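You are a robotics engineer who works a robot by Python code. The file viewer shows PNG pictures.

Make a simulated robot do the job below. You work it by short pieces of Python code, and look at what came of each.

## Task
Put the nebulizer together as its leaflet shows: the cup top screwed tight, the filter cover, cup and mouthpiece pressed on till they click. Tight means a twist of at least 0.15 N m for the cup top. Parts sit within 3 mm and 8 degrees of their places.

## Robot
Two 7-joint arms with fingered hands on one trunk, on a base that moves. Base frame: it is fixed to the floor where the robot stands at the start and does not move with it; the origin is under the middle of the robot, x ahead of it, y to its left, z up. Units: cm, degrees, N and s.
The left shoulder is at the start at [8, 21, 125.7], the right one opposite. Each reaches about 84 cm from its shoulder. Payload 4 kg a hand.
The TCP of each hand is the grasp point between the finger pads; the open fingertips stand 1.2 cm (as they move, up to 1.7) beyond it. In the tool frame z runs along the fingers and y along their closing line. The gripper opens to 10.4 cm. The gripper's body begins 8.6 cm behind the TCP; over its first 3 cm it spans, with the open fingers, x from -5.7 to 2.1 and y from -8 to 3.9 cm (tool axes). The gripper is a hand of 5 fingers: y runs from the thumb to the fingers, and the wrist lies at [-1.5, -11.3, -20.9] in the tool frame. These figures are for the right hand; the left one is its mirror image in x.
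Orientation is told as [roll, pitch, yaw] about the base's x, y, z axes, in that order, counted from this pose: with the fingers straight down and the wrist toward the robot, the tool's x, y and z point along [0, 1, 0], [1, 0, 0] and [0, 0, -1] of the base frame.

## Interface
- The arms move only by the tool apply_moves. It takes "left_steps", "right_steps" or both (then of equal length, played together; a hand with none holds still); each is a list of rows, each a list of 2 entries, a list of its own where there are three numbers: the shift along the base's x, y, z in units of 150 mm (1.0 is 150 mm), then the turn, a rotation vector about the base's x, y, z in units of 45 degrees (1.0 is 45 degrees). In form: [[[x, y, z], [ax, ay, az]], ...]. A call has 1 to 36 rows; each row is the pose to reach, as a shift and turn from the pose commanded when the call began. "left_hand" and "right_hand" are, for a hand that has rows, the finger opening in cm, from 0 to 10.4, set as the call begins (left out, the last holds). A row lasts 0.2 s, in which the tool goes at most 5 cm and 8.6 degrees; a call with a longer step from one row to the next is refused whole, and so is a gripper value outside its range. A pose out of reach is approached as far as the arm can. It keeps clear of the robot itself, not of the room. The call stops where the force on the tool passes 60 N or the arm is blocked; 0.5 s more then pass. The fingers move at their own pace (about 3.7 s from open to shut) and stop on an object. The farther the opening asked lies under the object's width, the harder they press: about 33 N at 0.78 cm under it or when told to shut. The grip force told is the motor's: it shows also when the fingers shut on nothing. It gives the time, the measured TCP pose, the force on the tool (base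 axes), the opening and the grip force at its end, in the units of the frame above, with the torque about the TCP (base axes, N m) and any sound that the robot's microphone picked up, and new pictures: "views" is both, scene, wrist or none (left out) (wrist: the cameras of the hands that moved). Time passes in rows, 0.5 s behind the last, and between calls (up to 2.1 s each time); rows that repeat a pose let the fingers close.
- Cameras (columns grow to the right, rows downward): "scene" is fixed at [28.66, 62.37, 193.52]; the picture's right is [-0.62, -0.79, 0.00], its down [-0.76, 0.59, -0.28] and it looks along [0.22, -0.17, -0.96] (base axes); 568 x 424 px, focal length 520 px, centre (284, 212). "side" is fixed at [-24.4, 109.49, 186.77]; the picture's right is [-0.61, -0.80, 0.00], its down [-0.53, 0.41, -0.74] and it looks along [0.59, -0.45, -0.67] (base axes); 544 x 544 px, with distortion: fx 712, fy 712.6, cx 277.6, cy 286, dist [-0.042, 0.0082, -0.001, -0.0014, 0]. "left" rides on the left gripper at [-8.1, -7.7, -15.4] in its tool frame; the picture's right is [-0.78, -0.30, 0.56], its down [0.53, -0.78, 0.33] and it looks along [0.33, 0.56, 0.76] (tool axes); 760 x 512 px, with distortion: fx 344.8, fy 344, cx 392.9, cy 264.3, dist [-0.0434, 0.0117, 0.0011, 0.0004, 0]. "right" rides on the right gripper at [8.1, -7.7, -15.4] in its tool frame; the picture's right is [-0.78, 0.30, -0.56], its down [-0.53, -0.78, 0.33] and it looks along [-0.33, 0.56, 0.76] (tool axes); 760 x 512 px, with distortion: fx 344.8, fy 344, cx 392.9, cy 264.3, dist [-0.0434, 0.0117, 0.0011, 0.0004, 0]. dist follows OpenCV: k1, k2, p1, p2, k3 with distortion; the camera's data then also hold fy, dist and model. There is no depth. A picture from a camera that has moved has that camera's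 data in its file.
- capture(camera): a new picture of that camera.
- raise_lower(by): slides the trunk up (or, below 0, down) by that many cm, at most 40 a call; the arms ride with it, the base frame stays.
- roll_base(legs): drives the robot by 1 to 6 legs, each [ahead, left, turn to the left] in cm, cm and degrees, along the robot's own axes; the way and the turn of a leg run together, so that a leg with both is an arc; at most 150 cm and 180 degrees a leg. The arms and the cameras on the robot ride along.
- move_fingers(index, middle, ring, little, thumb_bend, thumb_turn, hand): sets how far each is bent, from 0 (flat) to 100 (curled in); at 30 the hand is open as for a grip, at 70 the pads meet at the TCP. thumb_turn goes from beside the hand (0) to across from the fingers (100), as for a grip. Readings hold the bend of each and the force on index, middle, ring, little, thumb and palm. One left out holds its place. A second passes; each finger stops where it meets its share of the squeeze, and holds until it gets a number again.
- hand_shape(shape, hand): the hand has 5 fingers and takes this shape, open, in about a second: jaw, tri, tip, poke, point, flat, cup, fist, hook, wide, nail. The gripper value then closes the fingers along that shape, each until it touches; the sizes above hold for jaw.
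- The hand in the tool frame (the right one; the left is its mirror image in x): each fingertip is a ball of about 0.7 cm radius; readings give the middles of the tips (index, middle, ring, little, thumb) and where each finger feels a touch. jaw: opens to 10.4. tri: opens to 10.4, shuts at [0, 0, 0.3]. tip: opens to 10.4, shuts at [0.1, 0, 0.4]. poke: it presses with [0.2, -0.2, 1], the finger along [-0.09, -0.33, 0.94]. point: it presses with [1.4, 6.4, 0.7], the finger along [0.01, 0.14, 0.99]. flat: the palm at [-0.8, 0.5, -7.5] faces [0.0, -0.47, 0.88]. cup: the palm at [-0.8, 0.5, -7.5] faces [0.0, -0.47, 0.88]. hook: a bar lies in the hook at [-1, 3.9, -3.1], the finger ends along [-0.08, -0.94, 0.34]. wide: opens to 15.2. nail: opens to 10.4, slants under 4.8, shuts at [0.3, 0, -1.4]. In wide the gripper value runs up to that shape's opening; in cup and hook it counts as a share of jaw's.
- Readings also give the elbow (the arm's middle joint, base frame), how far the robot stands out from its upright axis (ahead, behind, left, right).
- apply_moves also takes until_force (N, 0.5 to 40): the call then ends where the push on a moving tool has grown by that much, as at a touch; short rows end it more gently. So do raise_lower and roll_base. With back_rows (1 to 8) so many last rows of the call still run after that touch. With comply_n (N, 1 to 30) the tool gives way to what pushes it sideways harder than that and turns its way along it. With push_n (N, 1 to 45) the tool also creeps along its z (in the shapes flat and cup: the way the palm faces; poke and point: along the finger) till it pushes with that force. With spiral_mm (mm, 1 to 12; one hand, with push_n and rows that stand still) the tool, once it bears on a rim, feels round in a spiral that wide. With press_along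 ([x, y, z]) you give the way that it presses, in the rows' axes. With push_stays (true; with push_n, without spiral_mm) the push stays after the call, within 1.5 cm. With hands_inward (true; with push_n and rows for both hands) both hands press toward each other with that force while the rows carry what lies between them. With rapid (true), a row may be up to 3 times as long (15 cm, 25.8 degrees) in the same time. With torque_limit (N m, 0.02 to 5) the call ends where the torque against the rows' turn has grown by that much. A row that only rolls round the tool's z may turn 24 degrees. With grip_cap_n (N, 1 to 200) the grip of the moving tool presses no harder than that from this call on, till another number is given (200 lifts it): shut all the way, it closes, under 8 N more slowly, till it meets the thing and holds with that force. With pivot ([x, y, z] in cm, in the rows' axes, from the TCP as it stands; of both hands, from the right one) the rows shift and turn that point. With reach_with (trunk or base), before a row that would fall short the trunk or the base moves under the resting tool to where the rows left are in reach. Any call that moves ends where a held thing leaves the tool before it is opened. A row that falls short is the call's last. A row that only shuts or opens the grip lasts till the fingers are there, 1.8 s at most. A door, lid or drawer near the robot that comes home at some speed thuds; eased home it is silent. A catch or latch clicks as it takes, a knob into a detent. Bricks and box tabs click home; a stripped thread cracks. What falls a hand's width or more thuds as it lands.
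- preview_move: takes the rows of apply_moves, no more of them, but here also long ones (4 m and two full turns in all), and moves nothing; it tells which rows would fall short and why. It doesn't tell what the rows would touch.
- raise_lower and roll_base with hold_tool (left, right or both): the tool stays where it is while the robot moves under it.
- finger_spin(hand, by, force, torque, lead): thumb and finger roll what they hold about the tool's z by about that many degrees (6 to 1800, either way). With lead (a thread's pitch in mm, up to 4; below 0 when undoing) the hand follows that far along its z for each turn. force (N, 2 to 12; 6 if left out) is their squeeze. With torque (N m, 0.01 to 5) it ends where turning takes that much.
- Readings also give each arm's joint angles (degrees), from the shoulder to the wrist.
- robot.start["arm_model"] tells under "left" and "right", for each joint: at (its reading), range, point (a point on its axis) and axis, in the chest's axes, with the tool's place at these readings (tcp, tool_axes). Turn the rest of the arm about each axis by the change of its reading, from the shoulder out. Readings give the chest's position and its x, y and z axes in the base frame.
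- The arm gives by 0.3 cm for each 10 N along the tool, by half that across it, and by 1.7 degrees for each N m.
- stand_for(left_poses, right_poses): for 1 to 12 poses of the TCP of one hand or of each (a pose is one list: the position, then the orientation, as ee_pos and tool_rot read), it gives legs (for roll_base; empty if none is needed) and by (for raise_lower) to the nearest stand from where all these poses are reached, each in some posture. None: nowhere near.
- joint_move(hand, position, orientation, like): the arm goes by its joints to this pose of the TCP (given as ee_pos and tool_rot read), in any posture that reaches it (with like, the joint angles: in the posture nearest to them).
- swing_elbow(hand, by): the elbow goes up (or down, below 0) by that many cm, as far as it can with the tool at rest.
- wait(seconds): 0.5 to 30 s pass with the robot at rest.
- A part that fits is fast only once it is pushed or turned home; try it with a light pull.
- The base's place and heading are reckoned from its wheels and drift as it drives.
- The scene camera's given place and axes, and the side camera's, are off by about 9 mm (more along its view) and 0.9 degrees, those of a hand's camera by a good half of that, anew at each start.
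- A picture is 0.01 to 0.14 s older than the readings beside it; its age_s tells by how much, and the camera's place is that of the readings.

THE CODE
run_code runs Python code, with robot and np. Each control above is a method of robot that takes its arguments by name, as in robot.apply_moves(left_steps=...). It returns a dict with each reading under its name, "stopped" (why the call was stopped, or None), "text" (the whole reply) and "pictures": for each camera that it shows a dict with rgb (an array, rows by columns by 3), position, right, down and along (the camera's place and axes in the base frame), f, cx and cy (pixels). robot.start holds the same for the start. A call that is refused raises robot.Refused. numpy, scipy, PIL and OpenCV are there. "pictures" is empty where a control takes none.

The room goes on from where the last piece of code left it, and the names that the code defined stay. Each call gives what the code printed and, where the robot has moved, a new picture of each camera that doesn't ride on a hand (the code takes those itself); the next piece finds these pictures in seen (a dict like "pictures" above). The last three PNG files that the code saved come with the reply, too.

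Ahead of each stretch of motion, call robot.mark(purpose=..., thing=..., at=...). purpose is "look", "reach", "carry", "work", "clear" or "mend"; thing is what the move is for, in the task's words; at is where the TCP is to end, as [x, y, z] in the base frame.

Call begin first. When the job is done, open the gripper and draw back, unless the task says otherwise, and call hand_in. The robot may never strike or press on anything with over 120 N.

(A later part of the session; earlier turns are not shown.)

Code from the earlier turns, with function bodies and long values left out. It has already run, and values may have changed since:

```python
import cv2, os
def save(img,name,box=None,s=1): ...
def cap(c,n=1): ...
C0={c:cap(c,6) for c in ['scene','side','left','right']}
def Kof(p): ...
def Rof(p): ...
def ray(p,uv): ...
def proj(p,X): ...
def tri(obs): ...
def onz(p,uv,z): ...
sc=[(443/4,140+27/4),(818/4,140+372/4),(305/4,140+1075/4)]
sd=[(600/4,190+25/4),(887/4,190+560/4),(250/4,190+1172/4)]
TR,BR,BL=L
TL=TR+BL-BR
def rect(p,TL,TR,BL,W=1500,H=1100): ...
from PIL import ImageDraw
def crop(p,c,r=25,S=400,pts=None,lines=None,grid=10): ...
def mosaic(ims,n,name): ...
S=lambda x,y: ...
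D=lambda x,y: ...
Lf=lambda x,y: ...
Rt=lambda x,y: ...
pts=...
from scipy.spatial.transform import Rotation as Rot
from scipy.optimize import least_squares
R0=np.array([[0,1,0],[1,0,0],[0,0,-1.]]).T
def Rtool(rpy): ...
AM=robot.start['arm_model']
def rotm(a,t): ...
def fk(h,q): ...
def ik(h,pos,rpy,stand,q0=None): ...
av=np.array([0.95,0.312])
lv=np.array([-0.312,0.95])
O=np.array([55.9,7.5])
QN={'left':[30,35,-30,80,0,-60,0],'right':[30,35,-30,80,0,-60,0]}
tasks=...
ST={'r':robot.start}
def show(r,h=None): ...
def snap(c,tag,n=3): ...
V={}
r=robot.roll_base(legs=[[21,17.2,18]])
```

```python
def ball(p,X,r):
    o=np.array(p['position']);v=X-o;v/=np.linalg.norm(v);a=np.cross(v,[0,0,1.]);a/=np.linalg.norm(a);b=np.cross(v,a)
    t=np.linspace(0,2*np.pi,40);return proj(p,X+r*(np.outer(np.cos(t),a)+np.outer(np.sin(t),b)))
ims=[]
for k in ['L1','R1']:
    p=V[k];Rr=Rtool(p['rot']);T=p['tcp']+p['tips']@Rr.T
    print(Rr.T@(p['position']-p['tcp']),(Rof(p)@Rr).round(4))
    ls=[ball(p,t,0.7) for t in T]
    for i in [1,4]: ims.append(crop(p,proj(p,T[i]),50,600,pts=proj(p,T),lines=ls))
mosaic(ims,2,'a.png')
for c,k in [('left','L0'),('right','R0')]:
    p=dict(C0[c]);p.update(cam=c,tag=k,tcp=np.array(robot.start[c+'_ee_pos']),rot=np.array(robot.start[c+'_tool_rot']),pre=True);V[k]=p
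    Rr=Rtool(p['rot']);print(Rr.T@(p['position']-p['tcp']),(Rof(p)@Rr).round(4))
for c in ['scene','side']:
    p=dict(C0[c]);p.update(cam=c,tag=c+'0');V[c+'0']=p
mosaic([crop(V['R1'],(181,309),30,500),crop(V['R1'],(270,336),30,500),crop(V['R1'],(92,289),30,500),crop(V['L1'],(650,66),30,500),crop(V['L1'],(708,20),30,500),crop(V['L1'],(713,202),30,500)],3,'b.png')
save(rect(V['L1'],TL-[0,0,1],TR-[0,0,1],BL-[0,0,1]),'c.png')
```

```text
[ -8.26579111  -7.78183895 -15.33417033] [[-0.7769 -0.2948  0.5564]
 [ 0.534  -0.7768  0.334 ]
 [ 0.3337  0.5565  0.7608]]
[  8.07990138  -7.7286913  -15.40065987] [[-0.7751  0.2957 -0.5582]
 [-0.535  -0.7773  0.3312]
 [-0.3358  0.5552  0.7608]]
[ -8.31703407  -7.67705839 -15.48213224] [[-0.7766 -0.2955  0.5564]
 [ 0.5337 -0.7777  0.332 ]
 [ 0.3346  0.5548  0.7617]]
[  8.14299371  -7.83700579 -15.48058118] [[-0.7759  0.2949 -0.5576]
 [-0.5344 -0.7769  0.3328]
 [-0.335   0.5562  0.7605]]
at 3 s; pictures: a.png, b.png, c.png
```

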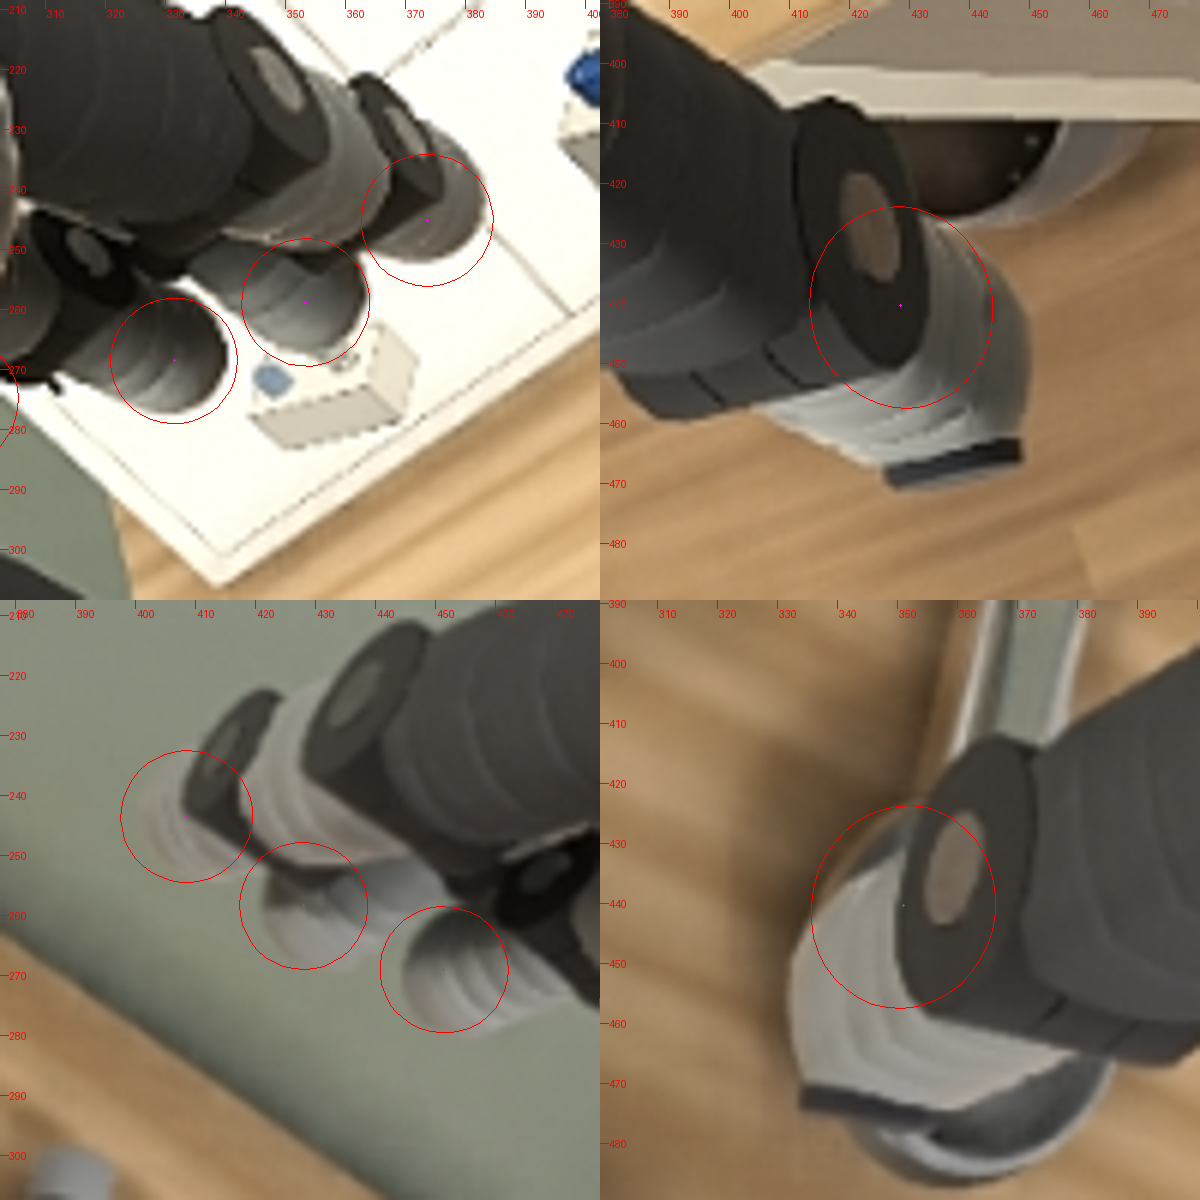

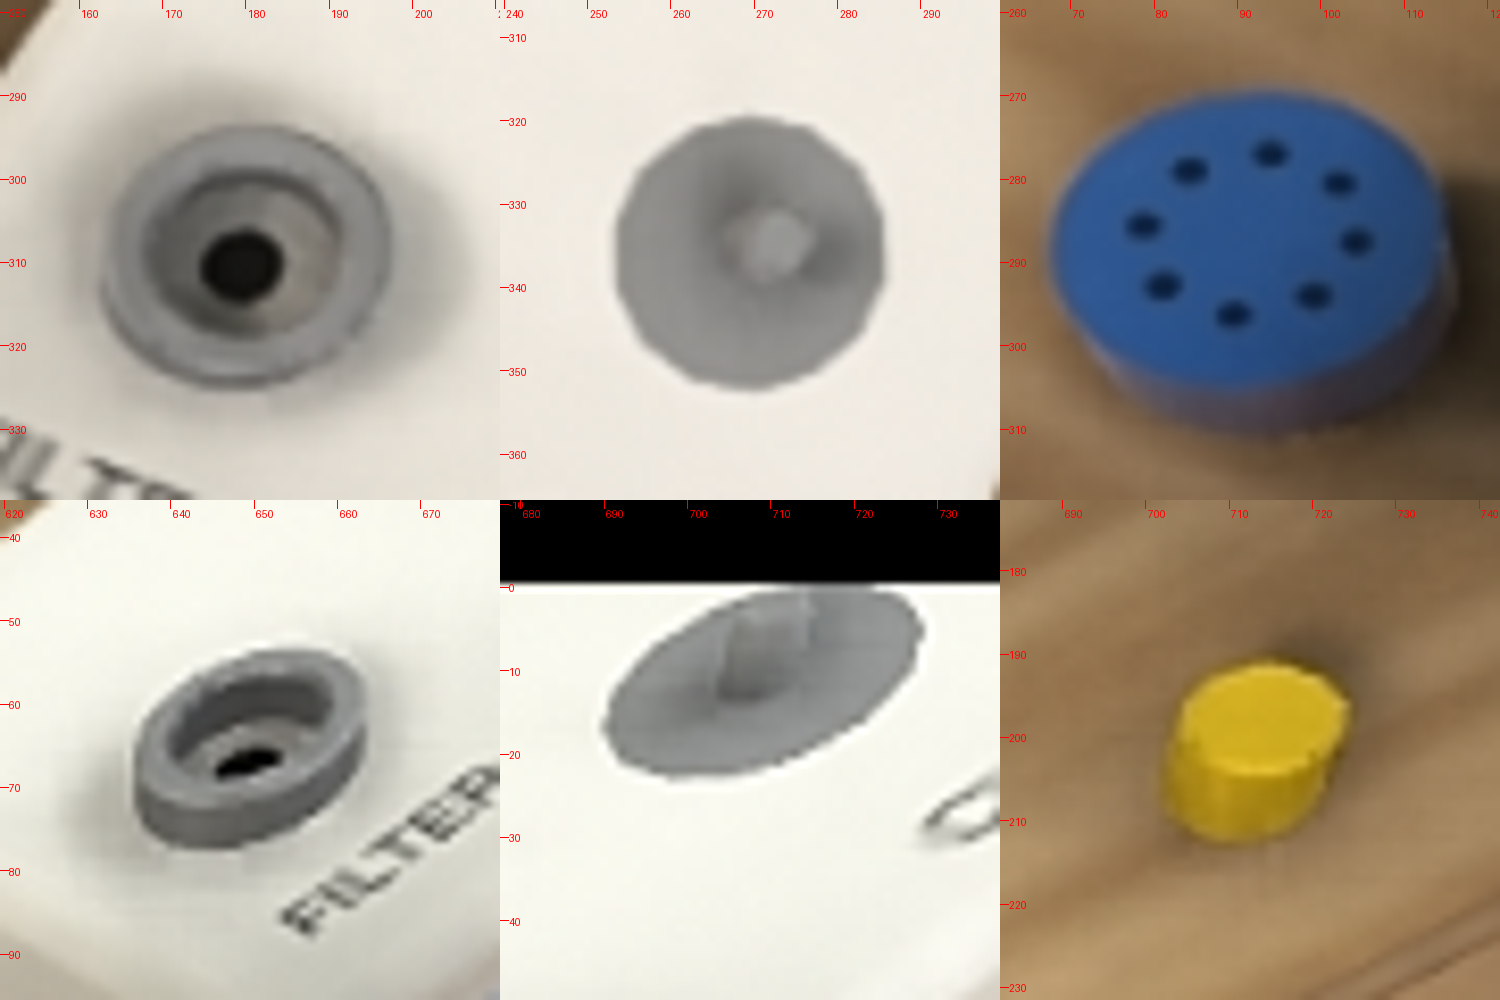

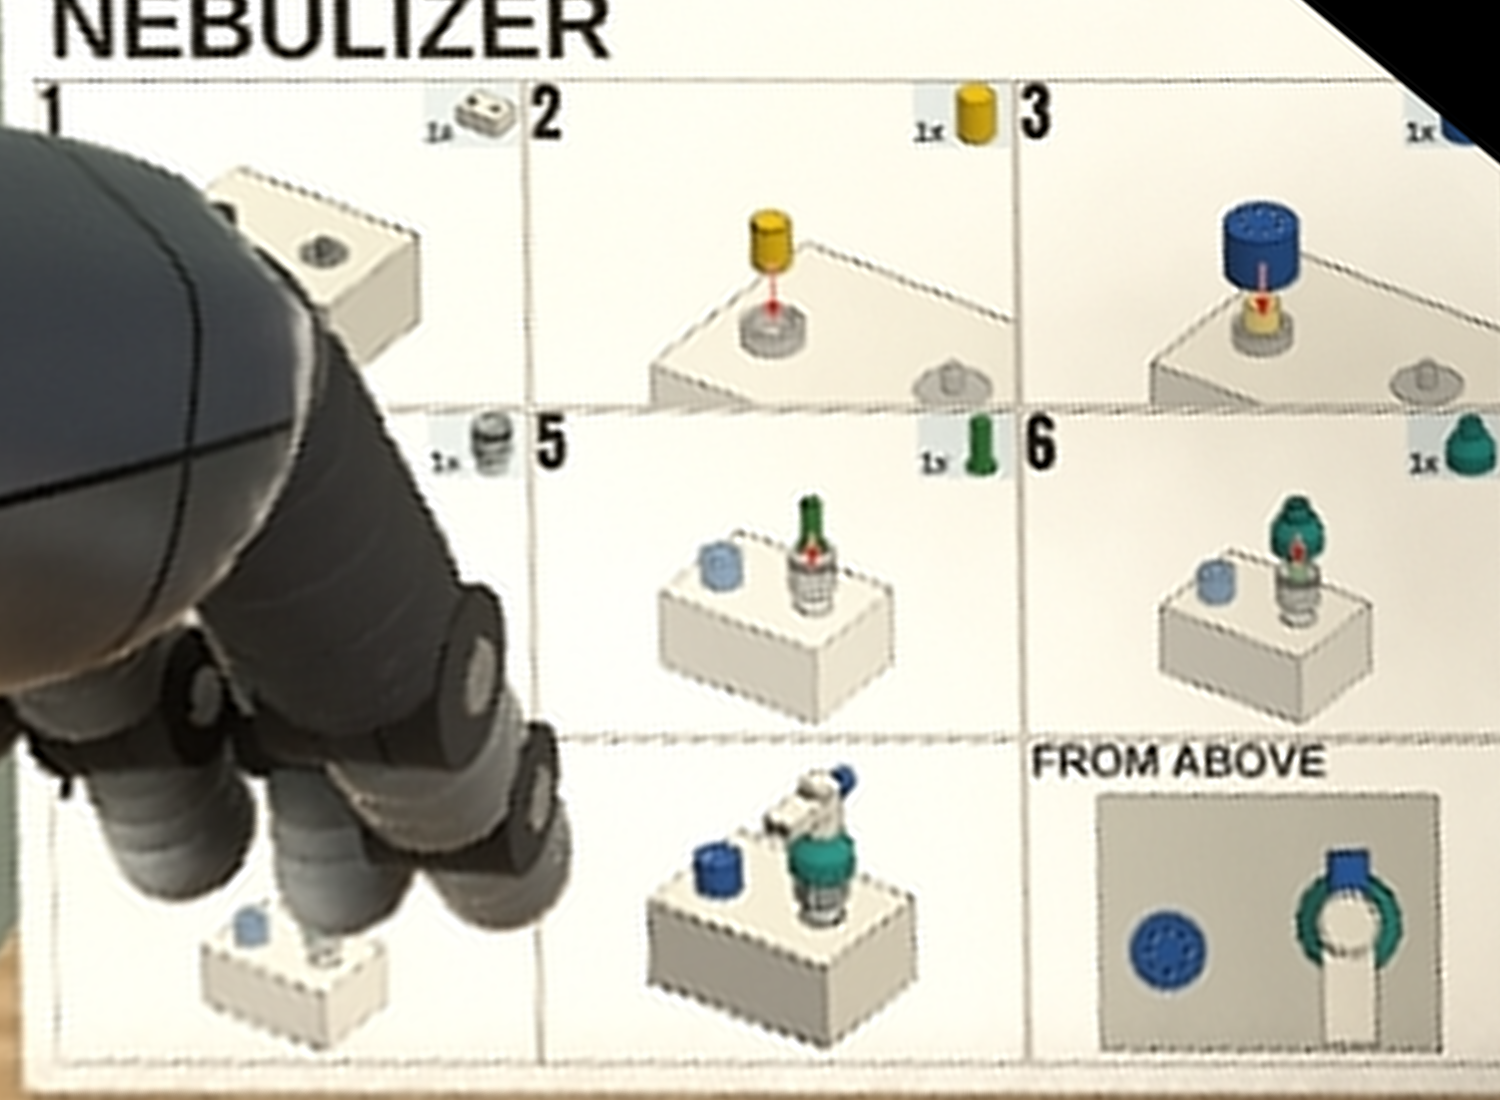

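```python
from scipy.interpolate import PchipInterpolator
def cur(h):
    r=ST['r'];return np.r_[r[h+'_ee_pos'],r[h+'_tool_rot']].astype(float)
CMD={}
def start_pose(h): return CMD[h].copy() if CMD.get(h) is not None else cur(h)
def dense(h,wps):
    W=np.array([start_pose(h)]+[np.array(w,float) if len(w)==6 else np.array([w[0],w[1],w[2],0,0,w[3]],float) for w in wps])
    cost=lambda d:np.maximum(np.linalg.norm(d[:,:3],axis=1)/4.6,np.linalg.norm(d[:,3:],axis=1)/8.0)
    s=np.r_[0,np.cumsum(cost(np.diff(W,axis=0))+1e-6)]
    Q=PchipInterpolator(s,W)(np.linspace(0,s[-1],400))
    return Q,np.r_[0,np.cumsum(cost(np.diff(Q,axis=0))+1e-9)]
def prof(n):
    v=np.minimum(1,np.minimum((np.arange(n)+1)/2.5,(n-np.arange(n))/3.0));return np.cumsum(v)/v.sum(),v.max()/v.sum()
def torows(h,Q):
    s=start_pose(h);Ri=Rtool(s[3:]).T
    return [[((q[:3]-s[:3])/15).tolist(),(Rot.from_matrix(Rtool(q[3:])@Ri).as_rotvec(degrees=True)/45).tolist()] for q in Q]
def plan(speed=0.8,nmin=1,hold=0,**hw):
    Ds={h:dense(h,w) for h,w in hw.items()};Lm=max(d[1][-1] for d in Ds.values());n=nmin
    while prof(n)[1]*Lm>speed:n+=1
    out={};ends={}
    for h,(Q,s) in Ds.items():
        u=prof(n)[0]*s[-1];q=np.array([np.interp(u,s,Q[:,i]) for i in range(6)]).T
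        q=np.vstack([q]+[q[-1:]]*hold);out[h+'_steps']=torows(h,q);ends[h]=q[-1]
    return out,ends
def go(left=None,right=None,speed=0.8,nmin=1,hold=0,**kw):
    hw={h:w for h,w in [('left',left),('right',right)] if w is not None}
    rows,ends=plan(speed,nmin,hold,**hw)
    r=robot.apply_moves(**rows,**kw)
    for h in hw: CMD[h]=None if (r['stopped'] or 'push_n' in kw or 'comply_n' in kw) else ends[h]
    show(r,list(hw)[0] if len(hw)==1 else None);return r
def pv(left=None,right=None,speed=1.0):
    hw={h:w for h,w in [('left',left),('right',right)] if w is not None}
    rows,ends=plan(speed,**hw);r=robot.preview_move(**rows);print(r['text'])
pv(left=[[46.9,45.5,95,10],[46.9,45.5,88,10],[50,46,98,10],[62.5,46.5,98,10]])
pv(left=[[46.9,45.5,95,10],[58.6,53.3,95,10],[52.2,39.5,90,38],[66.7,39.5,108,-66]],speed=1.5)
pv(right=[[57,20,102,30]])
print(tri([(V['L1'],(714,197.5)),(V['L0'],(438.5,264.5))]))
print(tri([(V['L1'],(649.2,66.8)),(V['R1'],(179.4,310.3))]))
print(tri([(V['L1'],(709,11)),(V['R1'],(269.3,335.8))]))
print(tri([(V['L1'],Lf(1195,273)),(V['R1'],(91.7,286.6))]))
```

```text
left hand would fall short: row 6, 7, 8, 9, 10, 11, 12, 13, 14, 15, 16, 17 (row 6: the arm would meet the robot's body; short by 2.3 cm and 1.0 degrees; another posture of the arm reaches the last pose; with reach_with the robot looks for a place from which the rows are in reach)
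left fingertips at the last pose, as now bent (base frame): [[68.3, 46.9, 97.8], [68.1, 48.5, 97.7], [67.9, 50.2, 98.1], [67.3, 51.7, 100.0], [56.6, 45.4, 97.8]]
left hand would fall short: row 3, 4, 5, 6, 7, 8, 9, 10, 11, 12, 13, 14, 15, 16, 17, 18, 19, 20, 21 (row 3: the arm would meet the robot's body; short by 2.1 cm and 0.0 degrees; another posture of the arm reaches the last pose; with reach_with the robot looks for a place from which the rows are in reach)
left fingertips at the last pose, as now bent (base frame): [[68.5, 33.9, 107.8], [70.1, 34.5, 107.7], [71.6, 35.1, 108.1], [72.9, 36.0, 110.0], [64.2, 44.8, 107.8]]
every row is in reach
right fingertips at the last pose, as now bent (base frame): [[61.7, 23.2, 101.8], [62.6, 21.8, 101.7], [63.5, 20.4, 102.1], [64.1, 19.0, 104.0], [51.9, 16.9, 101.8]]
(array([46.2669441 , 44.88205801, 88.86819823]), [[0.1, 1.8], [-0.5, -1.2]])
(array([61.30289645, 46.23757398, 95.09651003]), [[-1.7, -0.1], [0.3, 2.0]])
(array([65.22212038, 39.4945632 , 94.99706051]), [[-2.1, 0.2], [0.3, 1.8]])
(array([58.49440084, 52.84005808, 90.56922956]), [[-2.1, -0.4], [0.3, 2.9]])
at 3 s; pictures: scene, side
```

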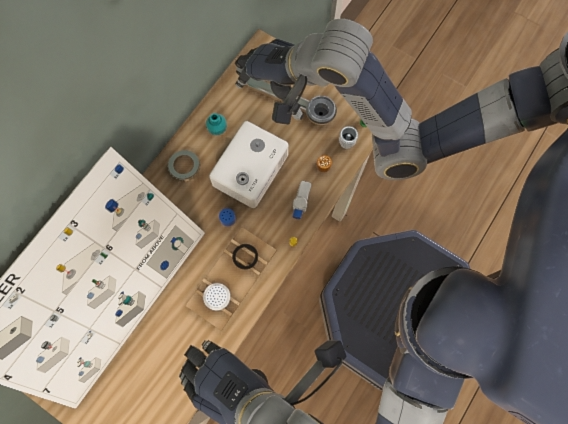

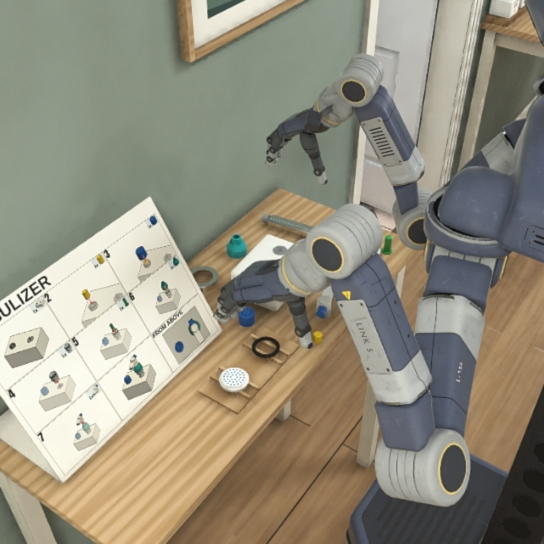

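```python
robot.mark(purpose='reach',thing='cup',at=[56.5,21,101])
r=robot.hand_shape(shape='tri',hand='right');show(r,'right')
r=go(right=[[56.5,21,101,55]],right_hand=6.0)
snap('right','R2');save(V['R2']['rgb'],'a.png',None,2)
for y in [10,-10]:
  for q0 in ([30,35,-30,80,0,-60,0],[80,35,-60,110,20,-60,0]):
    print(ik('left',[46.3,45,97],[0,0,y],(18.37,20.76,18,125.7),q0))
```

```text
t 3.4 stopped: None
right pos [64.84, 36.62, 112.53] rot [-0.2, 0.1, 17.9] F [-0.3, -0.6, 1.1] T [-0.01, 0.02, -0.03] gap 10.23 grip 0.2 ff [0.0, 0.1, 0.0, 0.1, 0.1, 0.1]
   q [-39.1, 54.3, 6.2, 96.4, -27.6, -115.2, 14.2] elbow [44.79, 22.46, 106.38] tips [[0.93, 5.79, 0.28], [-0.86, 5.84, 0.4], [-2.45, -0.78, -5.01], [-3.65, -0.79, -5.65], [0.0, -6.06, 0.22]]
t 6.1 stopped: None
right pos [56.66, 21.11, 100.99] rot [0.2, 0.1, 54.9] F [-0.4, 0.6, -0.4] T [0.01, 0.0, 0.02] gap 5.92 grip 0.0 ff [0.0, 0.1, 0.0, 0.1, 0.0, 0.0]
   q [-68.4, 39.2, 75.8, 132.0, -11.3, -115.3, -57.0] elbow [31.68, 21.72, 102.06] tips [[0.87, 3.67, 0.4], [-1.01, 3.79, 0.47], [-2.51, -0.73, -5.47], [-3.64, -0.81, -6.18], [-0.02, -3.82, 0.28]]
{"right joints allow a turn about the tool's z of": [240.0, 0.0]}
(array([ 35.78496084,  -8.88680815, -45.18654237, 138.64908032,
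        -5.59515989, -95.20606721,  -3.38106512]), np.float64(0.006026301372236372), np.float64(8.350919678936862), array([14.68348089, 38.98016828, 96.32348998]))
(array([  62.38795533,   73.624402  , -112.97109916,  138.63479629,
         26.33812987,  -77.60034745,   76.81693232]), np.float64(0.005708526229500056), np.float64(8.36520371393081), array([ 22.39369848,  71.86507739, 118.12004979]))
(array([-44.37444353,  -4.24837402,  44.05746023, 136.1830195 ,
        18.93878151, -98.46419865, -17.97749467]), np.float64(0.006401229235393482), np.float64(10.816980500942094), array([15.49340419, 43.37505571, 95.94451081]))
(array([  73.7377433 ,   74.06727547, -110.91177341,  136.18724312,
         38.74798902,  -59.55699047,   45.42647088]), np.float64(0.005281865289524775), np.float64(10.812756881155138), array([ 16.61744534,  71.93521966, 118.27402976]))
at 6 s; pictures: scene, side, a.png
```

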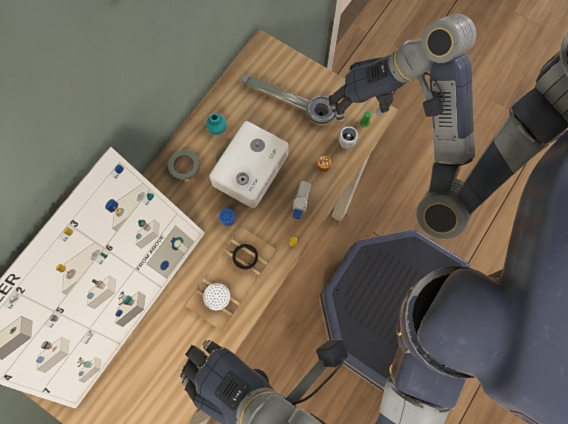

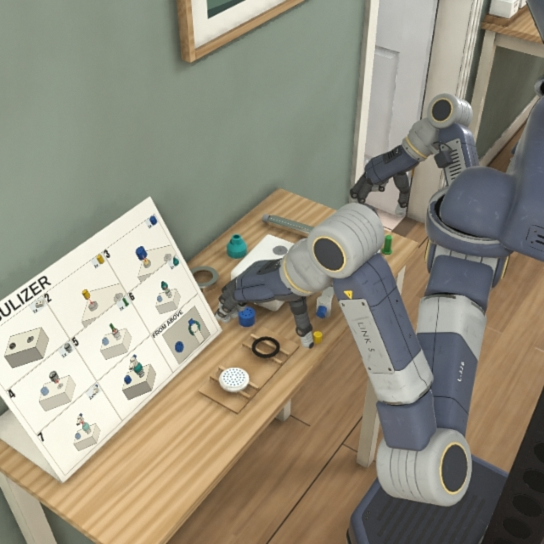

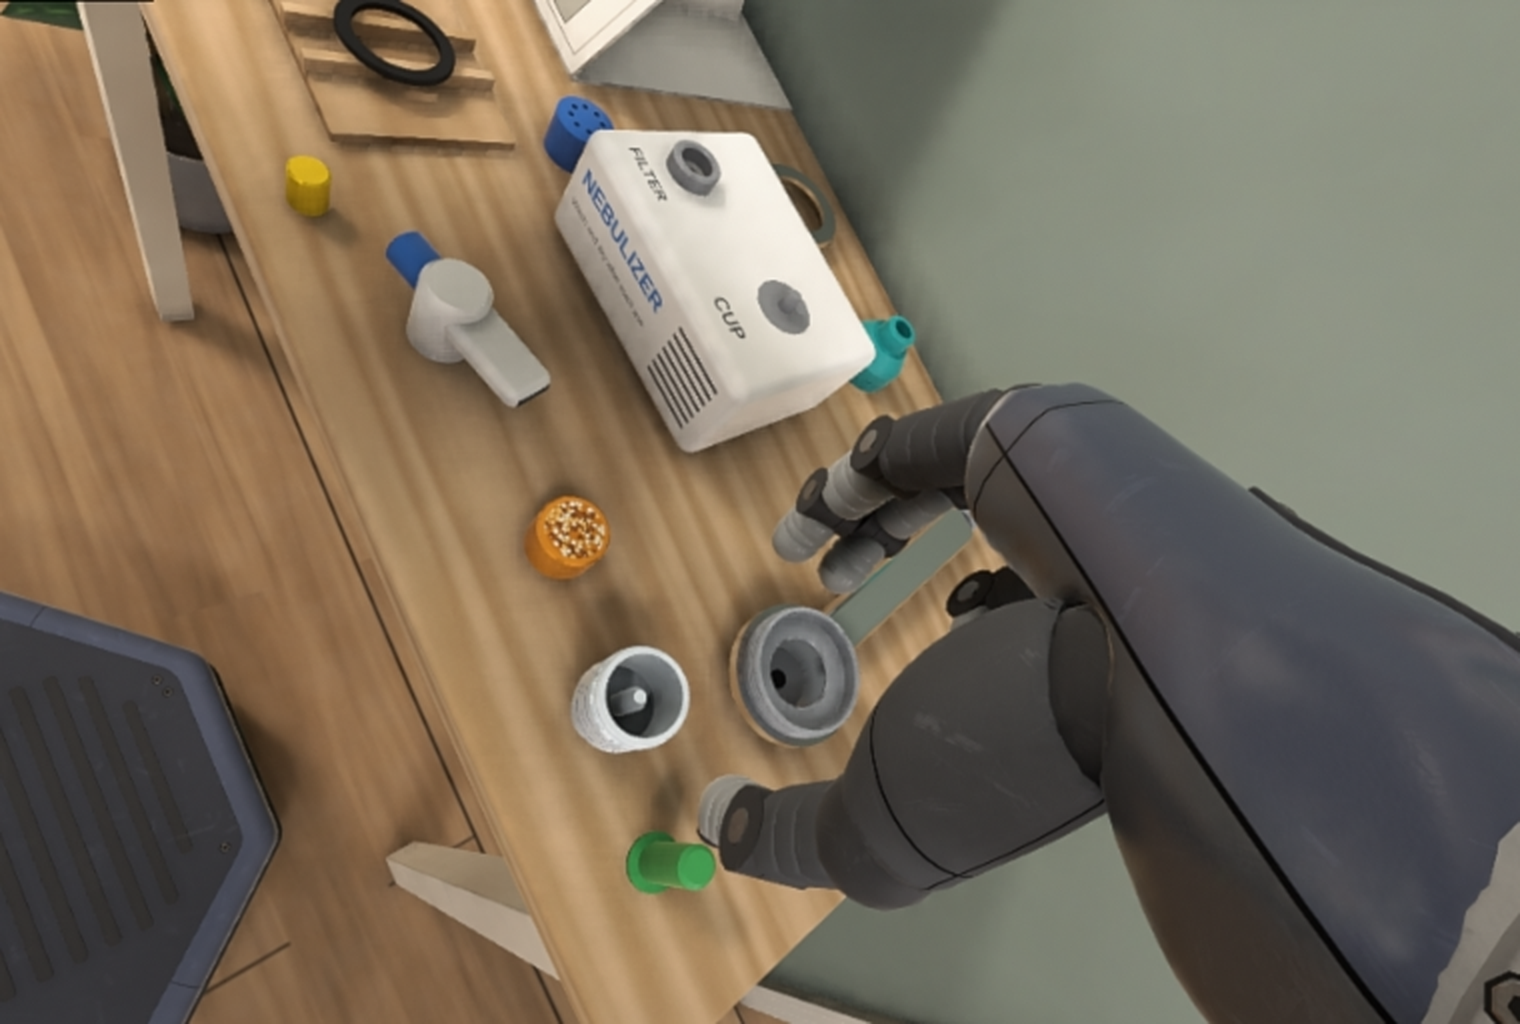

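```python
robot.mark(purpose='reach',thing='filter',at=[46.3,45,95])
r=robot.hand_shape(shape='tri',hand='left')
r=robot.joint_move(hand='left',position=[46.3,45,95],orientation=[0,0,-10],like=[65,40,-80,132,35,-78,10]);CMD['left']=None;show(r)
snap('left','L2');save(V['L2']['rgb'],'a.png',None,2)
snap('right','R2b');save(V['R2b']['rgb'],'b.png',None,1)
print(r['chest position'])
```

```text
t 15.5 stopped: None
left pos [46.29, 44.89, 94.91] rot [-0.1, 0.1, -9.9] F [-0.6, -0.6, 0.8] T [0.01, 0.04, 0.03] gap 10.2 grip 0.0 ff [0.0, 0.0, 0.0, 0.0, 0.0, 0.1]
   q [85.8, 49.4, -110.7, 134.8, 33.4, -71.3, 23.2] elbow [12.14, 65.05, 106.59] tips [[-0.91, 5.85, 0.3], [0.9, 5.95, 0.49], [2.55, -0.75, -5.48], [3.56, -0.76, -6.19], [0.03, -6.02, 0.18]]
right pos [56.55, 20.96, 101.2] rot [0.2, 0.1, 54.9] F [-0.7, -0.3, -0.4] T [0.02, -0.01, -0.01] gap 5.92 grip 0.1 ff [0.0, 0.0, 0.0, 0.0, 0.1, 0.0]
   q [-68.5, 39.0, 75.8, 132.1, -11.3, -115.3, -56.9] elbow [31.57, 21.31, 101.97] tips [[0.87, 3.67, 0.4], [-1.01, 3.79, 0.47], [-2.51, -0.73, -5.47], [-3.64, -0.81, -6.18], [-0.02, -3.82, 0.28]]
[18.35, 20.43, 125.7]
at 15 s; pictures: scene, side, a.png, b.png
```

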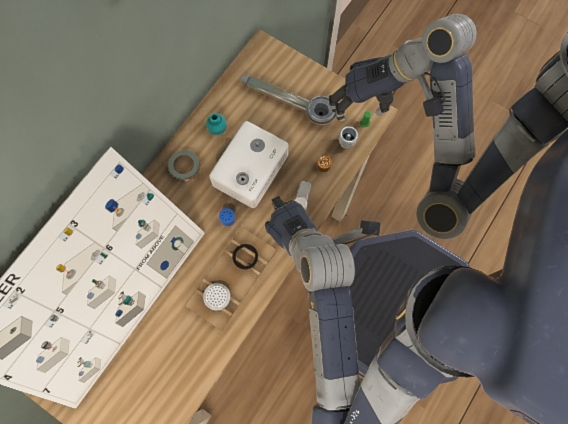

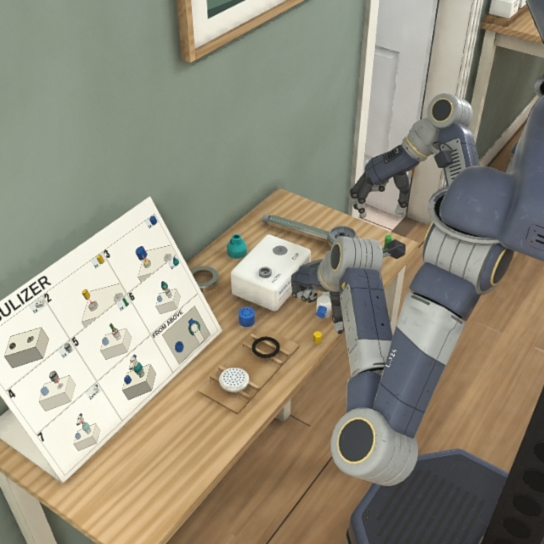

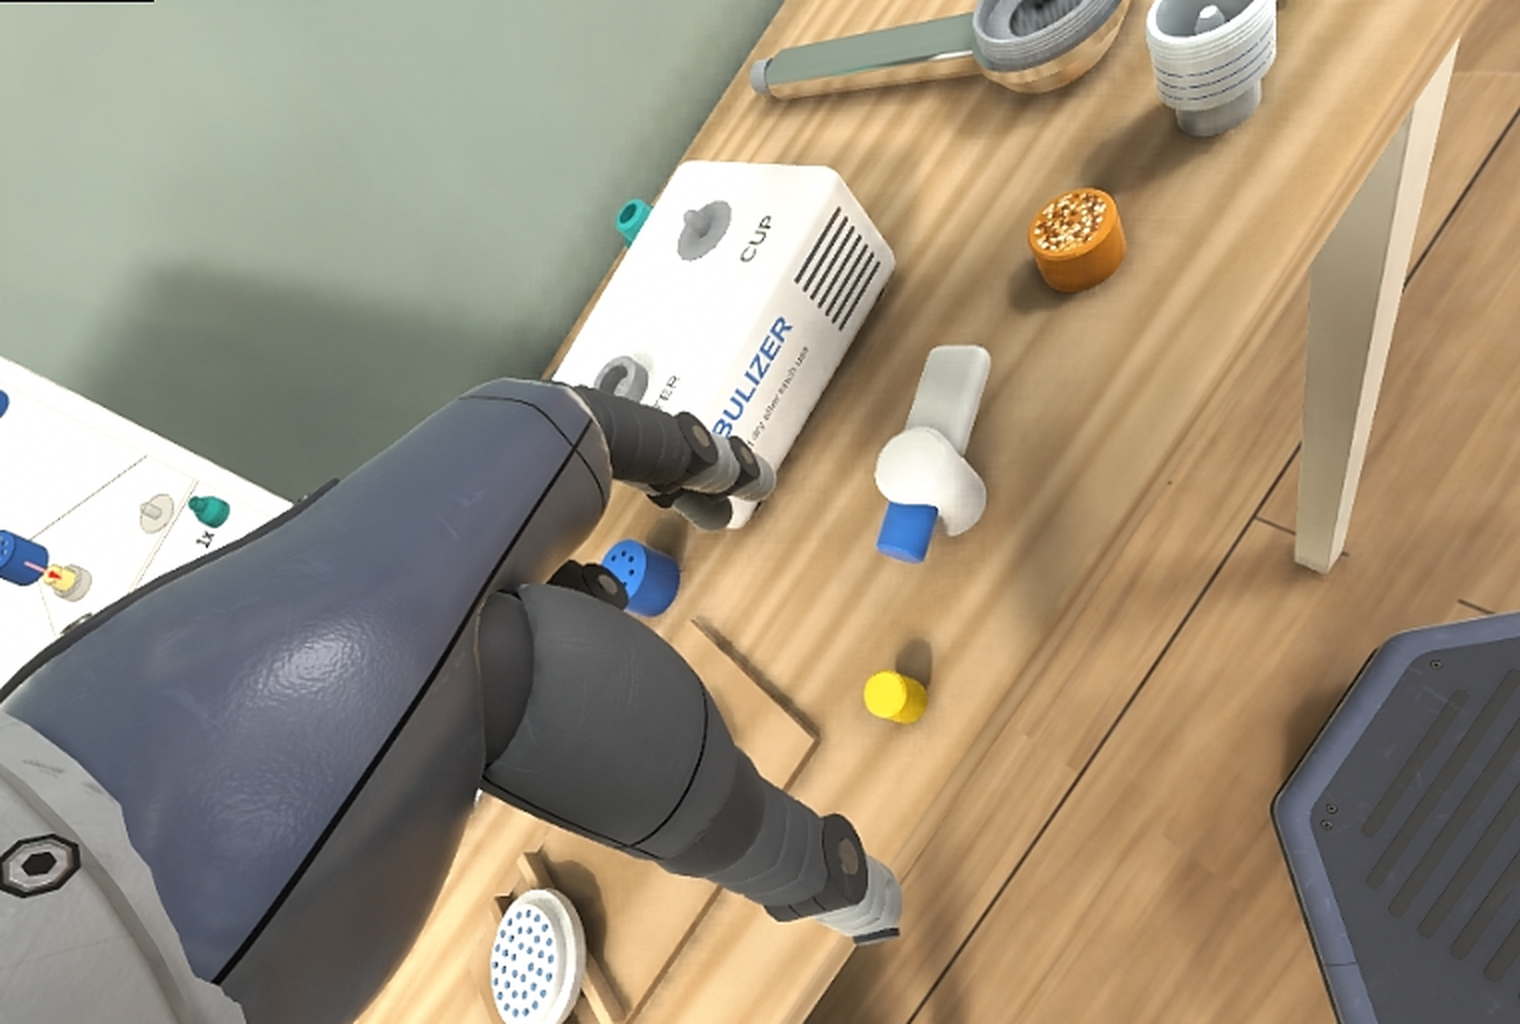

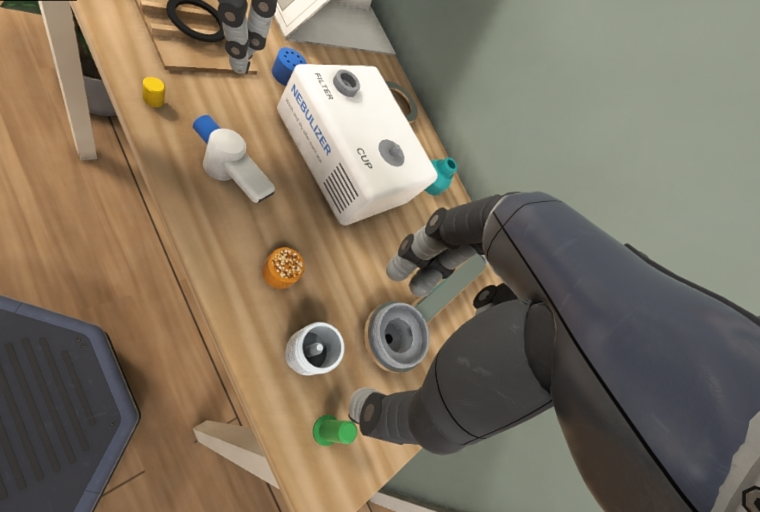

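```python
PAR={};PRI={}
def setp(k,v,sig=None,mu=None):
    PAR[k]=np.atleast_1d(np.array(v,float));PRI[k]=(np.atleast_1d(np.array(v if mu is None else mu,float)).copy(),np.ones_like(PAR[k])*(5.0 if sig is None else np.array(sig)))
for c in ['left','right']: setp('ex_'+c,np.zeros(6),[.35]*3+[.35]*3)
for c in ['scene','side']: setp('ex_'+c,np.zeros(6),[.7,.7,1.2]+[.7]*3)
setp('pre',np.zeros(3),[.5,.5,.4])
def addview(k):
    if V[k]['cam'] in('left','right') and 'v_'+k not in PAR: setp('v_'+k,np.zeros(6),[.07]*3+[.08]*3)
def campose(k,Q=None):
    Q=Q or PAR;p=V[k];R=Rof(p);u,_,vt=np.linalg.svd(R);R=u@vt;o=np.array(p['position'],float)
    e=Q['ex_'+p['cam']]+Q.get('v_'+k,0)
    o=o+R.T@e[:3];R=cv2.Rodrigues(np.radians(e[3:]))[0]@R
    if p.get('pre') or p['cam'] in('scene','side'):
        b=Q['pre'];Rz=rotm([0,0,1],np.radians(b[2]));c0=np.array([18,20,0.]);o=Rz@(o-c0)+c0+[b[0],b[1],0];R=R@Rz.T
    return o,R
def cam(k,Q=None):
    o,R=campose(k,Q);p=dict(V[k]);p.update(position=o,right=R[0],down=R[1],along=R[2]);return p
def und(k,uv):
    K,d=Kof(V[k]);return cv2.undistortPointsIter(np.array(uv,float).reshape(-1,1,2),K,d,None,None,(3,30,1e-9))[:,0]
PT=[];ED={}
def addpt(k,name,uv,sig=.7):
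    addview(k);PT.append((k,name,und(k,uv)[0],sig))
picks={'L1':dict(filter_top=(714,197.5),fport=(650,63),cport=(709,11),cover_top=Lf(1195,273),oring=Lf(1205,407),plate=Lf(1057,493),tray1=Lf(1336,419),lBR=Lf(1107,320),lBL=Lf(680,613)),
'R1':dict(fport=(180,309),cport=(269.3,335.8),cover_top=(91.7,286.6),cuptop_top=Lf(643,511),mouth_top=Lf(241,945),orange=Lf(502,993),tray2=Lf(128,654),lBR=Lf(108,488)),
'L2':dict(filter_top=Lf(886,693),cport=Lf(704,230),mouth_top=Lf(913,467),orange=Lf(1073,223),cuptop_top=Lf(630,216),tray1=Lf(814,741),tray2=Lf(693,621)),
'R2':dict(filter_top=Lf(308,171),fport=Lf(694,162),cport=Lf(784,306),cover_top=Lf(583,115),mouth_top=Lf(461,290),orange=Lf(574,528),cup_top=Lf(644,694),baffle_top=Lf(695,867),cuptop_top=Lf(901,329),oring=Lf(394,41),tray1=Lf(330,133),tray2=Lf(514,142),lBR=Lf(570,75))}
for n,o in pts.items():
    for c,u in o.items(): picks.setdefault({'left':'L0','right':'R0','scene':'scene0','side':'side0'}[c],{})[n]=u
picks['scene0'].update(lBR=np.array(sc[1])-.5,lBL=np.array(sc[2])-.5,tray1=S(505,797));picks['side0'].update(lBR=np.array(sd[1])-.5,lBL=np.array(sd[2])-.5,tray1=D(597,775))
picks['L0'].update(tray1=Lf(841,552),tray2=Lf(787,494))
for n in {n for o in picks.values() for n in o}:
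    setp('p_'+n,tri([(V[k],o[n]) for k,o in picks.items() if n in o])[0],10)
for k,o in picks.items():
    for n,u in o.items(): addpt(k,'p_'+n,u,0.8)
def val(Q,e):
    if callable(e): return e(Q)
    return Q[e][0] if isinstance(e,str) else e
CIR={}
def circ(Q,c):
    if callable(CIR[c]): return CIR[c](Q)
    xy,z0,z,r=CIR[c];return np.r_[Q[xy],val(Q,z0)+val(Q,z)],np.array([0,0,1.]),val(Q,r)
def circres(o,R,C,n,r,x,f):
    def g(x):
        d=np.c_[x,np.ones(len(x))]@R;t=((C-o)@n)/(d@n);return np.linalg.norm(o+d*t[:,None]-C,axis=1)-r
    g0=g(x);h=1e-4
    return g0/np.hypot((g(x+[h,0])-g0)/h,(g(x+[0,h])-g0)/h)*f
EXTRA=[]
def solve(keys=None,views=None,edkeys=None,verbose=True):
    keys=keys or list(PAR);sz=[len(PAR[k]) for k in keys];ix=np.r_[0,np.cumsum(sz)]
    pt=[a for a in PT if (views is None or a[0] in views) and edkeys is None]
    ed={a:b for a,b in ED.items() if (views is None or a[0] in views) and (edkeys is None or a in edkeys) and len(b[0])}
    vs={a[0] for a in pt}|{a[0] for a in ed}
    rob=lambda r:np.sign(r)*np.sqrt(2*np.log1p(r*r/2))
    def f(x):
        Q=dict(PAR)
        for i,k in enumerate(keys):Q[k]=x[ix[i]:ix[i+1]]
        cp={k:campose(k,Q) for k in vs};out=[(Q[k]-PRI[k][0])/PRI[k][1] for k in keys]
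        for k,n,u,s in pt:
            o,R=cp[k];X=R@(Q[n]-o);out.append(rob((X[:2]/X[2]-u)*V[k]['f']/s))
        for (k,c),(xx,uv,w) in ed.items():
            o,R=cp[k];out.append(rob(circres(o,R,*circ(Q,c),xx,V[k]['f'])/0.4)*w)
        for g in EXTRA: out.append(np.atleast_1d(g(Q)))
        return np.concatenate(out)
    s=least_squares(f,np.concatenate([PAR[k] for k in keys]),max_nfev=15)
    sd_=np.sqrt(np.diag(np.linalg.inv(s.jac.T@s.jac)));global SD
    SD={}
    for i,k in enumerate(keys):PAR[k]=s.x[ix[i]:ix[i+1]].copy();SD[k]=sd_[ix[i]:ix[i+1]]
    if verbose: print('cost',round(2*s.cost,1),'n',len(s.fun))
def rep(keys=None):
    for k in keys or SD: print(k,PAR[k].round(2),'+-',SD.get(k,np.zeros(1)).round(2))
import time;t=time.time();solve();print(time.time()-t);rep()
```

```text
cost 44.8 n 282
2.6945414543151855
ex_left [-0.21 -0.03  0.03  0.12  0.07 -0.21] +- [0.2  0.19 0.22 0.21 0.18 0.15]
ex_right [ 0.21 -0.06  0.35  0.08 -0.27  0.38] +- [0.2  0.18 0.22 0.19 0.23 0.17]
ex_scene [ 0.41  0.22 -0.44 -0.24 -0.26 -0.01] +- [0.54 0.53 0.39 0.28 0.29 0.24]
ex_side [ 0.    0.17 -0.52 -0.08 -0.33  0.06] +- [0.58 0.53 0.65 0.22 0.24 0.29]
pre [ 0.24 -0.07 -0.03] +- [0.14 0.17 0.18]
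p_fport [61.95 46.04 94.66] +- [0.16 0.16 0.28]
p_tray2 [55.67 51.69 87.36] +- [0.17 0.18 0.3 ]
p_cuptop_top [78.11 41.85 91.19] +- [0.21 0.18 0.3 ]
p_lBL [46.52 98.21 87.49] +- [0.3  0.32 0.42]
p_mouth_top [51.44 39.2  90.48] +- [0.15 0.16 0.28]
p_orange [55.88 29.03 89.1 ] +- [0.15 0.15 0.28]
p_oring [49.95 54.89 88.49] +- [0.17 0.18 0.28]
p_plate [46.84 64.37 89.27] +- [0.23 0.19 0.41]
p_tray1 [47.29 48.91 87.49] +- [0.16 0.17 0.28]
p_corner2 [92.35 18.91 86.86] +- [0.39 0.23 0.41]
p_cport [66.08 39.13 93.95] +- [0.16 0.16 0.28]
p_corner1 [56.11  6.94 86.86] +- [0.21 0.17 0.4 ]
p_cover_top [59.03 52.83 89.6 ] +- [0.17 0.17 0.29]
p_baffle_top [58.15 14.98 90.91] +- [0.19 0.14 0.35]
p_lBR [59.56 58.55 87.45] +- [0.18 0.19 0.3 ]
p_filter_top [46.42 45.09 88.85] +- [0.16 0.16 0.27]
p_cup_top [56.94 21.55 91.37] +- [0.17 0.14 0.31]
v_L1 [-0.02 -0.01  0.01 -0.    0.02  0.02] +- [0.07 0.06 0.07 0.07 0.07 0.07]
v_R1 [ 0.01  0.02  0.    0.02 -0.01  0.02] +- [0.06 0.06 0.07 0.08 0.07 0.07]
v_L2 [ 0.   -0.   -0.01 -0.    0.   -0.01] +- [0.07 0.06 0.06 0.08 0.08 0.08]
v_R2 [ 0.   -0.02 -0.01 -0.01 -0.01 -0.  ] +- [0.06 0.07 0.07 0.08 0.08 0.07]
v_L0 [ 0.01  0.01  0.    0.01 -0.02 -0.02] +- [0.07 0.07 0.07 0.07 0.07 0.08]
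v_R0 [-0.   -0.01  0.02 -0.01 -0.    0.01] +- [0.07 0.07 0.07 0.08 0.08 0.08]
at 15 s; pictures: none, as the robot has not moved
```

```python
from scipy.ndimage import map_coordinates, gaussian_filter1d
setp('zt',86.8,1);setp('zc',93.9,1)
for o,n in [('filter','filter_top'),('cover','cover_top'),('cup','cup_top'),('baffle','baffle_top'),('ctop','cuptop_top'),('mouth','mouth_top'),('fport','fport'),('cport','cport'),('orange','orange')]:
    setp(o,PAR['p_'+n][:2],3)
def defc(name,o,z0,z,r):
    if not isinstance(z,str) and z!=0: setp('h_'+name,z,.5);z='h_'+name
    if not isinstance(r,str): setp('r_'+name,r,.3);r='r_'+name
    CIR[name]=(o,z0,z,r)
defc('filT','filter','zt',2.05,.8);defc('filB','filter','zt',0,'r_filT')
defc('covT','cover','zt',2.8,1.65);defc('covB','cover','zt',0,'r_covT')
defc('fpT','fport','zc',.75,1.3);defc('fpI','fport','zc','h_fpT',.9);defc('fpB','fport','zc',0,'r_fpT');defc('fpH','fport','zc',0.05,.4)
defc('cpD','cport','zc',0,1.5);defc('cpN','cport','zc',1.0,.3)
defc('cupT','cup','zt',4.6,1.8);defc('cupI','cup','zt','h_cupT',1.55);defc('cupB','cup','zt',0,1.25);defc('cupS','cup','zt',1.6,1.85);defc('cupN','cup','zt',4.2,.25)
defc('bafT','baffle','zt',4.1,.75);defc('bafB','baffle','zt',0,1.15)
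defc('ctT','ctop','zt',4.4,1.0);defc('ctI','ctop','zt','h_ctT',.62);defc('ctB','ctop','zt',0,2.25)
defc('moT','mouth','zt',3.7,1.35);defc('moB','mouth','zt',0,'r_moT')
defc('orT','orange','zt',2.3,1.5);defc('orB','orange','zt',0,'r_orT')
def cpts(k,c,part='full',n=48,dr=0):
    C,nn,r=circ(PAR,c);o,_=campose(k);a=o-C;a-=nn*(a@nn);a/=np.linalg.norm(a);b=np.cross(nn,a)
    lo,hi={'full':(0,360),'near':(-75,75),'far':(105,255)}.get(part,part) if isinstance(part,str) else part
    t=np.radians(np.linspace(lo,hi,max(4,int(n*(hi-lo)/360))))
    return C+(r+dr)*(np.outer(np.cos(t),a)+np.outer(np.sin(t),b))
def edges(k,c,part='full',w=2.5,thr=5):
    addview(k);p=cam(k);u=proj(p,cpts(k,c,part));tg=np.gradient(u,axis=0);sp=np.linalg.norm(tg,axis=1);nr=np.c_[tg[:,1],-tg[:,0]]/sp[:,None]
    s=np.arange(-w-1,w+1.01,.1);img=p['rgb'].astype(float);H,W=img.shape[:2]
    q=u[:,None,:]+s[None,:,None]*nr[:,None,:]
    pr=np.stack([map_coordinates(img[...,i],[q[...,1],q[...,0]],order=1,mode='nearest') for i in range(3)],-1)
    g=np.linalg.norm(gaussian_filter1d(pr,6,axis=1,order=1,mode='nearest'),axis=2)*10;out=[]
    for i in range(len(u)):
        gi=g[i];m=[j for j in range(10,len(s)-10) if gi[j]>=gi[j-1] and gi[j]>gi[j+1] and gi[j]>thr]
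        if not m or not(3<u[i,0]<W-4 and 3<u[i,1]<H-4):continue
        j=max(m,key=lambda j:gi[j]*np.exp(-(s[j]/w)**2));out.append(q[i,j])
    out=np.array(out).reshape(-1,2)
    ED[(k,c)]=(und(k,out) if len(out) else out,out,0.45*min(1,np.sqrt(sp.mean()/2.5)))
SP={}
def spec(k,s):
    addview(k)
    for it in s.split():
        c,*pa=it.split(':');SP[(k,c)]={'n':'near','f':'far'}.get(pa[0]) or tuple(map(float,pa[0].split(','))) if pa else 'full'
spec('L1','filT filB:n covT covB:n fpT fpI fpB:n fpH cpD:-140,140')
spec('R1','covT covB:n fpT fpI fpB:n fpH cpD ctI ctB:n moT orT')
spec('L2','filT filB:n covB:n cpD:-150,150 cupB:n cupS:n cupI:n moT:f orT orB:n ctI')
spec('R2','filT filB:n covT:f fpT fpI fpB:n cpD cupT cupI cupS:n cupN bafT bafB:-100,100 ctI ctT:f moT moB:n orT orB:n')
spec('L0','filT filB:n fpT fpB:n cpD cupI cupT:f cupB:n bafT bafB:n ctI orT orB:n moB:n')
spec('R0','cupI cupT:f cupN bafT bafB:-100,100 orT orB:n')
spec('scene0','filT covT cpD fpH cupI ctI ctB:n orT');spec('side0','filT covT covB:n cpD ctI ctB:n orT orB:n')
def redo(w,views=None,cs=None):
    for (k,c),pa in SP.items():
        if (views is None or k in views) and (cs is None or c in cs): edges(k,c,pa,w)
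def ov(k,cs,r=None,S=320):
    p=cam(k);ls=[proj(p,cpts(k,c)) for c in cs];a=np.vstack(ls);c0=(a.min(0)+a.max(0))/2
    e=[ED[(k,c)][1] for c in cs if (k,c) in ED]
    im=crop(p,c0,r or int((a.max(0)-a.min(0)).max()*.65+4),S,pts=np.vstack(e) if e else None,lines=ls);ImageDraw.Draw(im).text((S-40,S-14),k,fill='blue');return im
t=time.time()
for w in [3,1.5]: redo(w);solve()
print(time.time()-t);rep([k for k in PAR if k[:2] not in('p_',)])
G=dict(fil=['filT','filB'],cov=['covT','covB'],fp=['fpT','fpI','fpB','fpH'],cp=['cpD','cpN'],cup=['cupT','cupI','cupS','cupB','cupN'],baf=['bafT','bafB'],ct=['ctT','ctI','ctB'],mo=['moT','moB'])
mosaic([ov(k,G[g]) for k,g in [('L1','fil'),('L2','fil'),('R2','fil'),('L1','cov'),('R1','cov'),('L1','fp'),('R1','fp'),('R2','fp'),('L2','cp'),('R2','cp'),('L2','cup'),('R2','cup'),('R0','cup'),('R2','baf'),('L0','baf'),('R1','ct'),('R2','ct'),('R1','mo'),('R2','mo'),('L2','mo')]],5,'a.png')
```

```text
cost 348.0 n 3492
cost 234.8 n 3476
47.44010615348816
ex_left [-0.2   0.04  0.    0.04  0.05 -0.19] +- [0.17 0.16 0.2  0.15 0.1  0.12]
ex_right [ 0.11 -0.09  0.34  0.04 -0.42  0.51] +- [0.16 0.14 0.19 0.12 0.13 0.13]
ex_scene [ 0.39  0.14 -0.59 -0.22 -0.28  0.02] +- [0.47 0.46 0.34 0.24 0.24 0.18]
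ex_side [ 0.19  0.24 -0.83 -0.12 -0.26  0.05] +- [0.5  0.44 0.49 0.17 0.2  0.19]
pre [ 0.26  0.   -0.05] +- [0.11 0.12 0.1 ]
v_L1 [-0.03 -0.    0.03 -0.    0.05  0.01] +- [0.06 0.06 0.06 0.07 0.07 0.07]
v_R1 [ 0.01  0.02  0.02  0.02 -0.   -0.01] +- [0.06 0.06 0.06 0.07 0.07 0.06]
v_L2 [-0.   -0.   -0.03 -0.   -0.01 -0.  ] +- [0.06 0.06 0.06 0.07 0.07 0.06]
v_R2 [ 0.01 -0.   -0.03 -0.02 -0.01  0.04] +- [0.06 0.07 0.06 0.07 0.07 0.06]
v_L0 [ 0.03  0.01  0.01  0.01 -0.03 -0.02] +- [0.06 0.06 0.06 0.07 0.07 0.07]
v_R0 [-0.02 -0.02  0.03  0.   -0.   -0.  ] +- [0.06 0.06 0.06 0.07 0.07 0.07]
zt [86.95] +- [0.24]
zc [93.92] +- [0.24]
filter [46.37 45.14] +- [0.13 0.13]
cover [59.14 52.86] +- [0.15 0.14]
cup [56.94 21.51] +- [0.12 0.12]
baffle [58.21 14.99] +- [0.13 0.12]
ctop [78.17 41.9 ] +- [0.17 0.15]
mouth [51.57 39.26] +- [0.13 0.13]
fport [62.03 46.08] +- [0.14 0.14]
cport [66.12 39.15] +- [0.14 0.13]
orange [55.9 29. ] +- [0.12 0.12]
h_filT [1.86] +- [0.04]
r_filT [0.78] +- [0.01]
h_covT [2.34] +- [0.04]
r_covT [1.64] +- [0.01]
h_fpT [0.78] +- [0.02]
r_fpT [1.3] +- [0.01]
r_fpI [0.87] +- [0.01]
h_fpH [0.02] +- [0.07]
r_fpH [0.37] +- [0.02]
r_cpD [1.56] +- [0.01]
h_cpN [1.] +- [0.5]
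r_cpN [0.3] +- [0.3]
h_cupT [4.53] +- [0.03]
r_cupT [1.86] +- [0.01]
r_cupI [1.57] +- [0.01]
r_cupB [1.42] +- [0.03]
h_cupS [1.74] +- [0.05]
r_cupS [1.91] +- [0.02]
h_cupN [4.04] +- [0.07]
r_cupN [0.27] +- [0.02]
h_bafT [3.98] +- [0.06]
r_bafT [0.8] +- [0.01]
r_bafB [1.19] +- [0.02]
h_ctT [4.35] +- [0.06]
r_ctT [0.66] +- [0.08]
r_ctI [0.66] +- [0.02]
r_ctB [2.23] +- [0.05]
h_moT [3.54] +- [0.03]
r_moT [1.45] +- [0.01]
h_orT [2.04] +- [0.03]
r_orT [1.56] +- [0.01]
at 15 s; pictures: a.png
```

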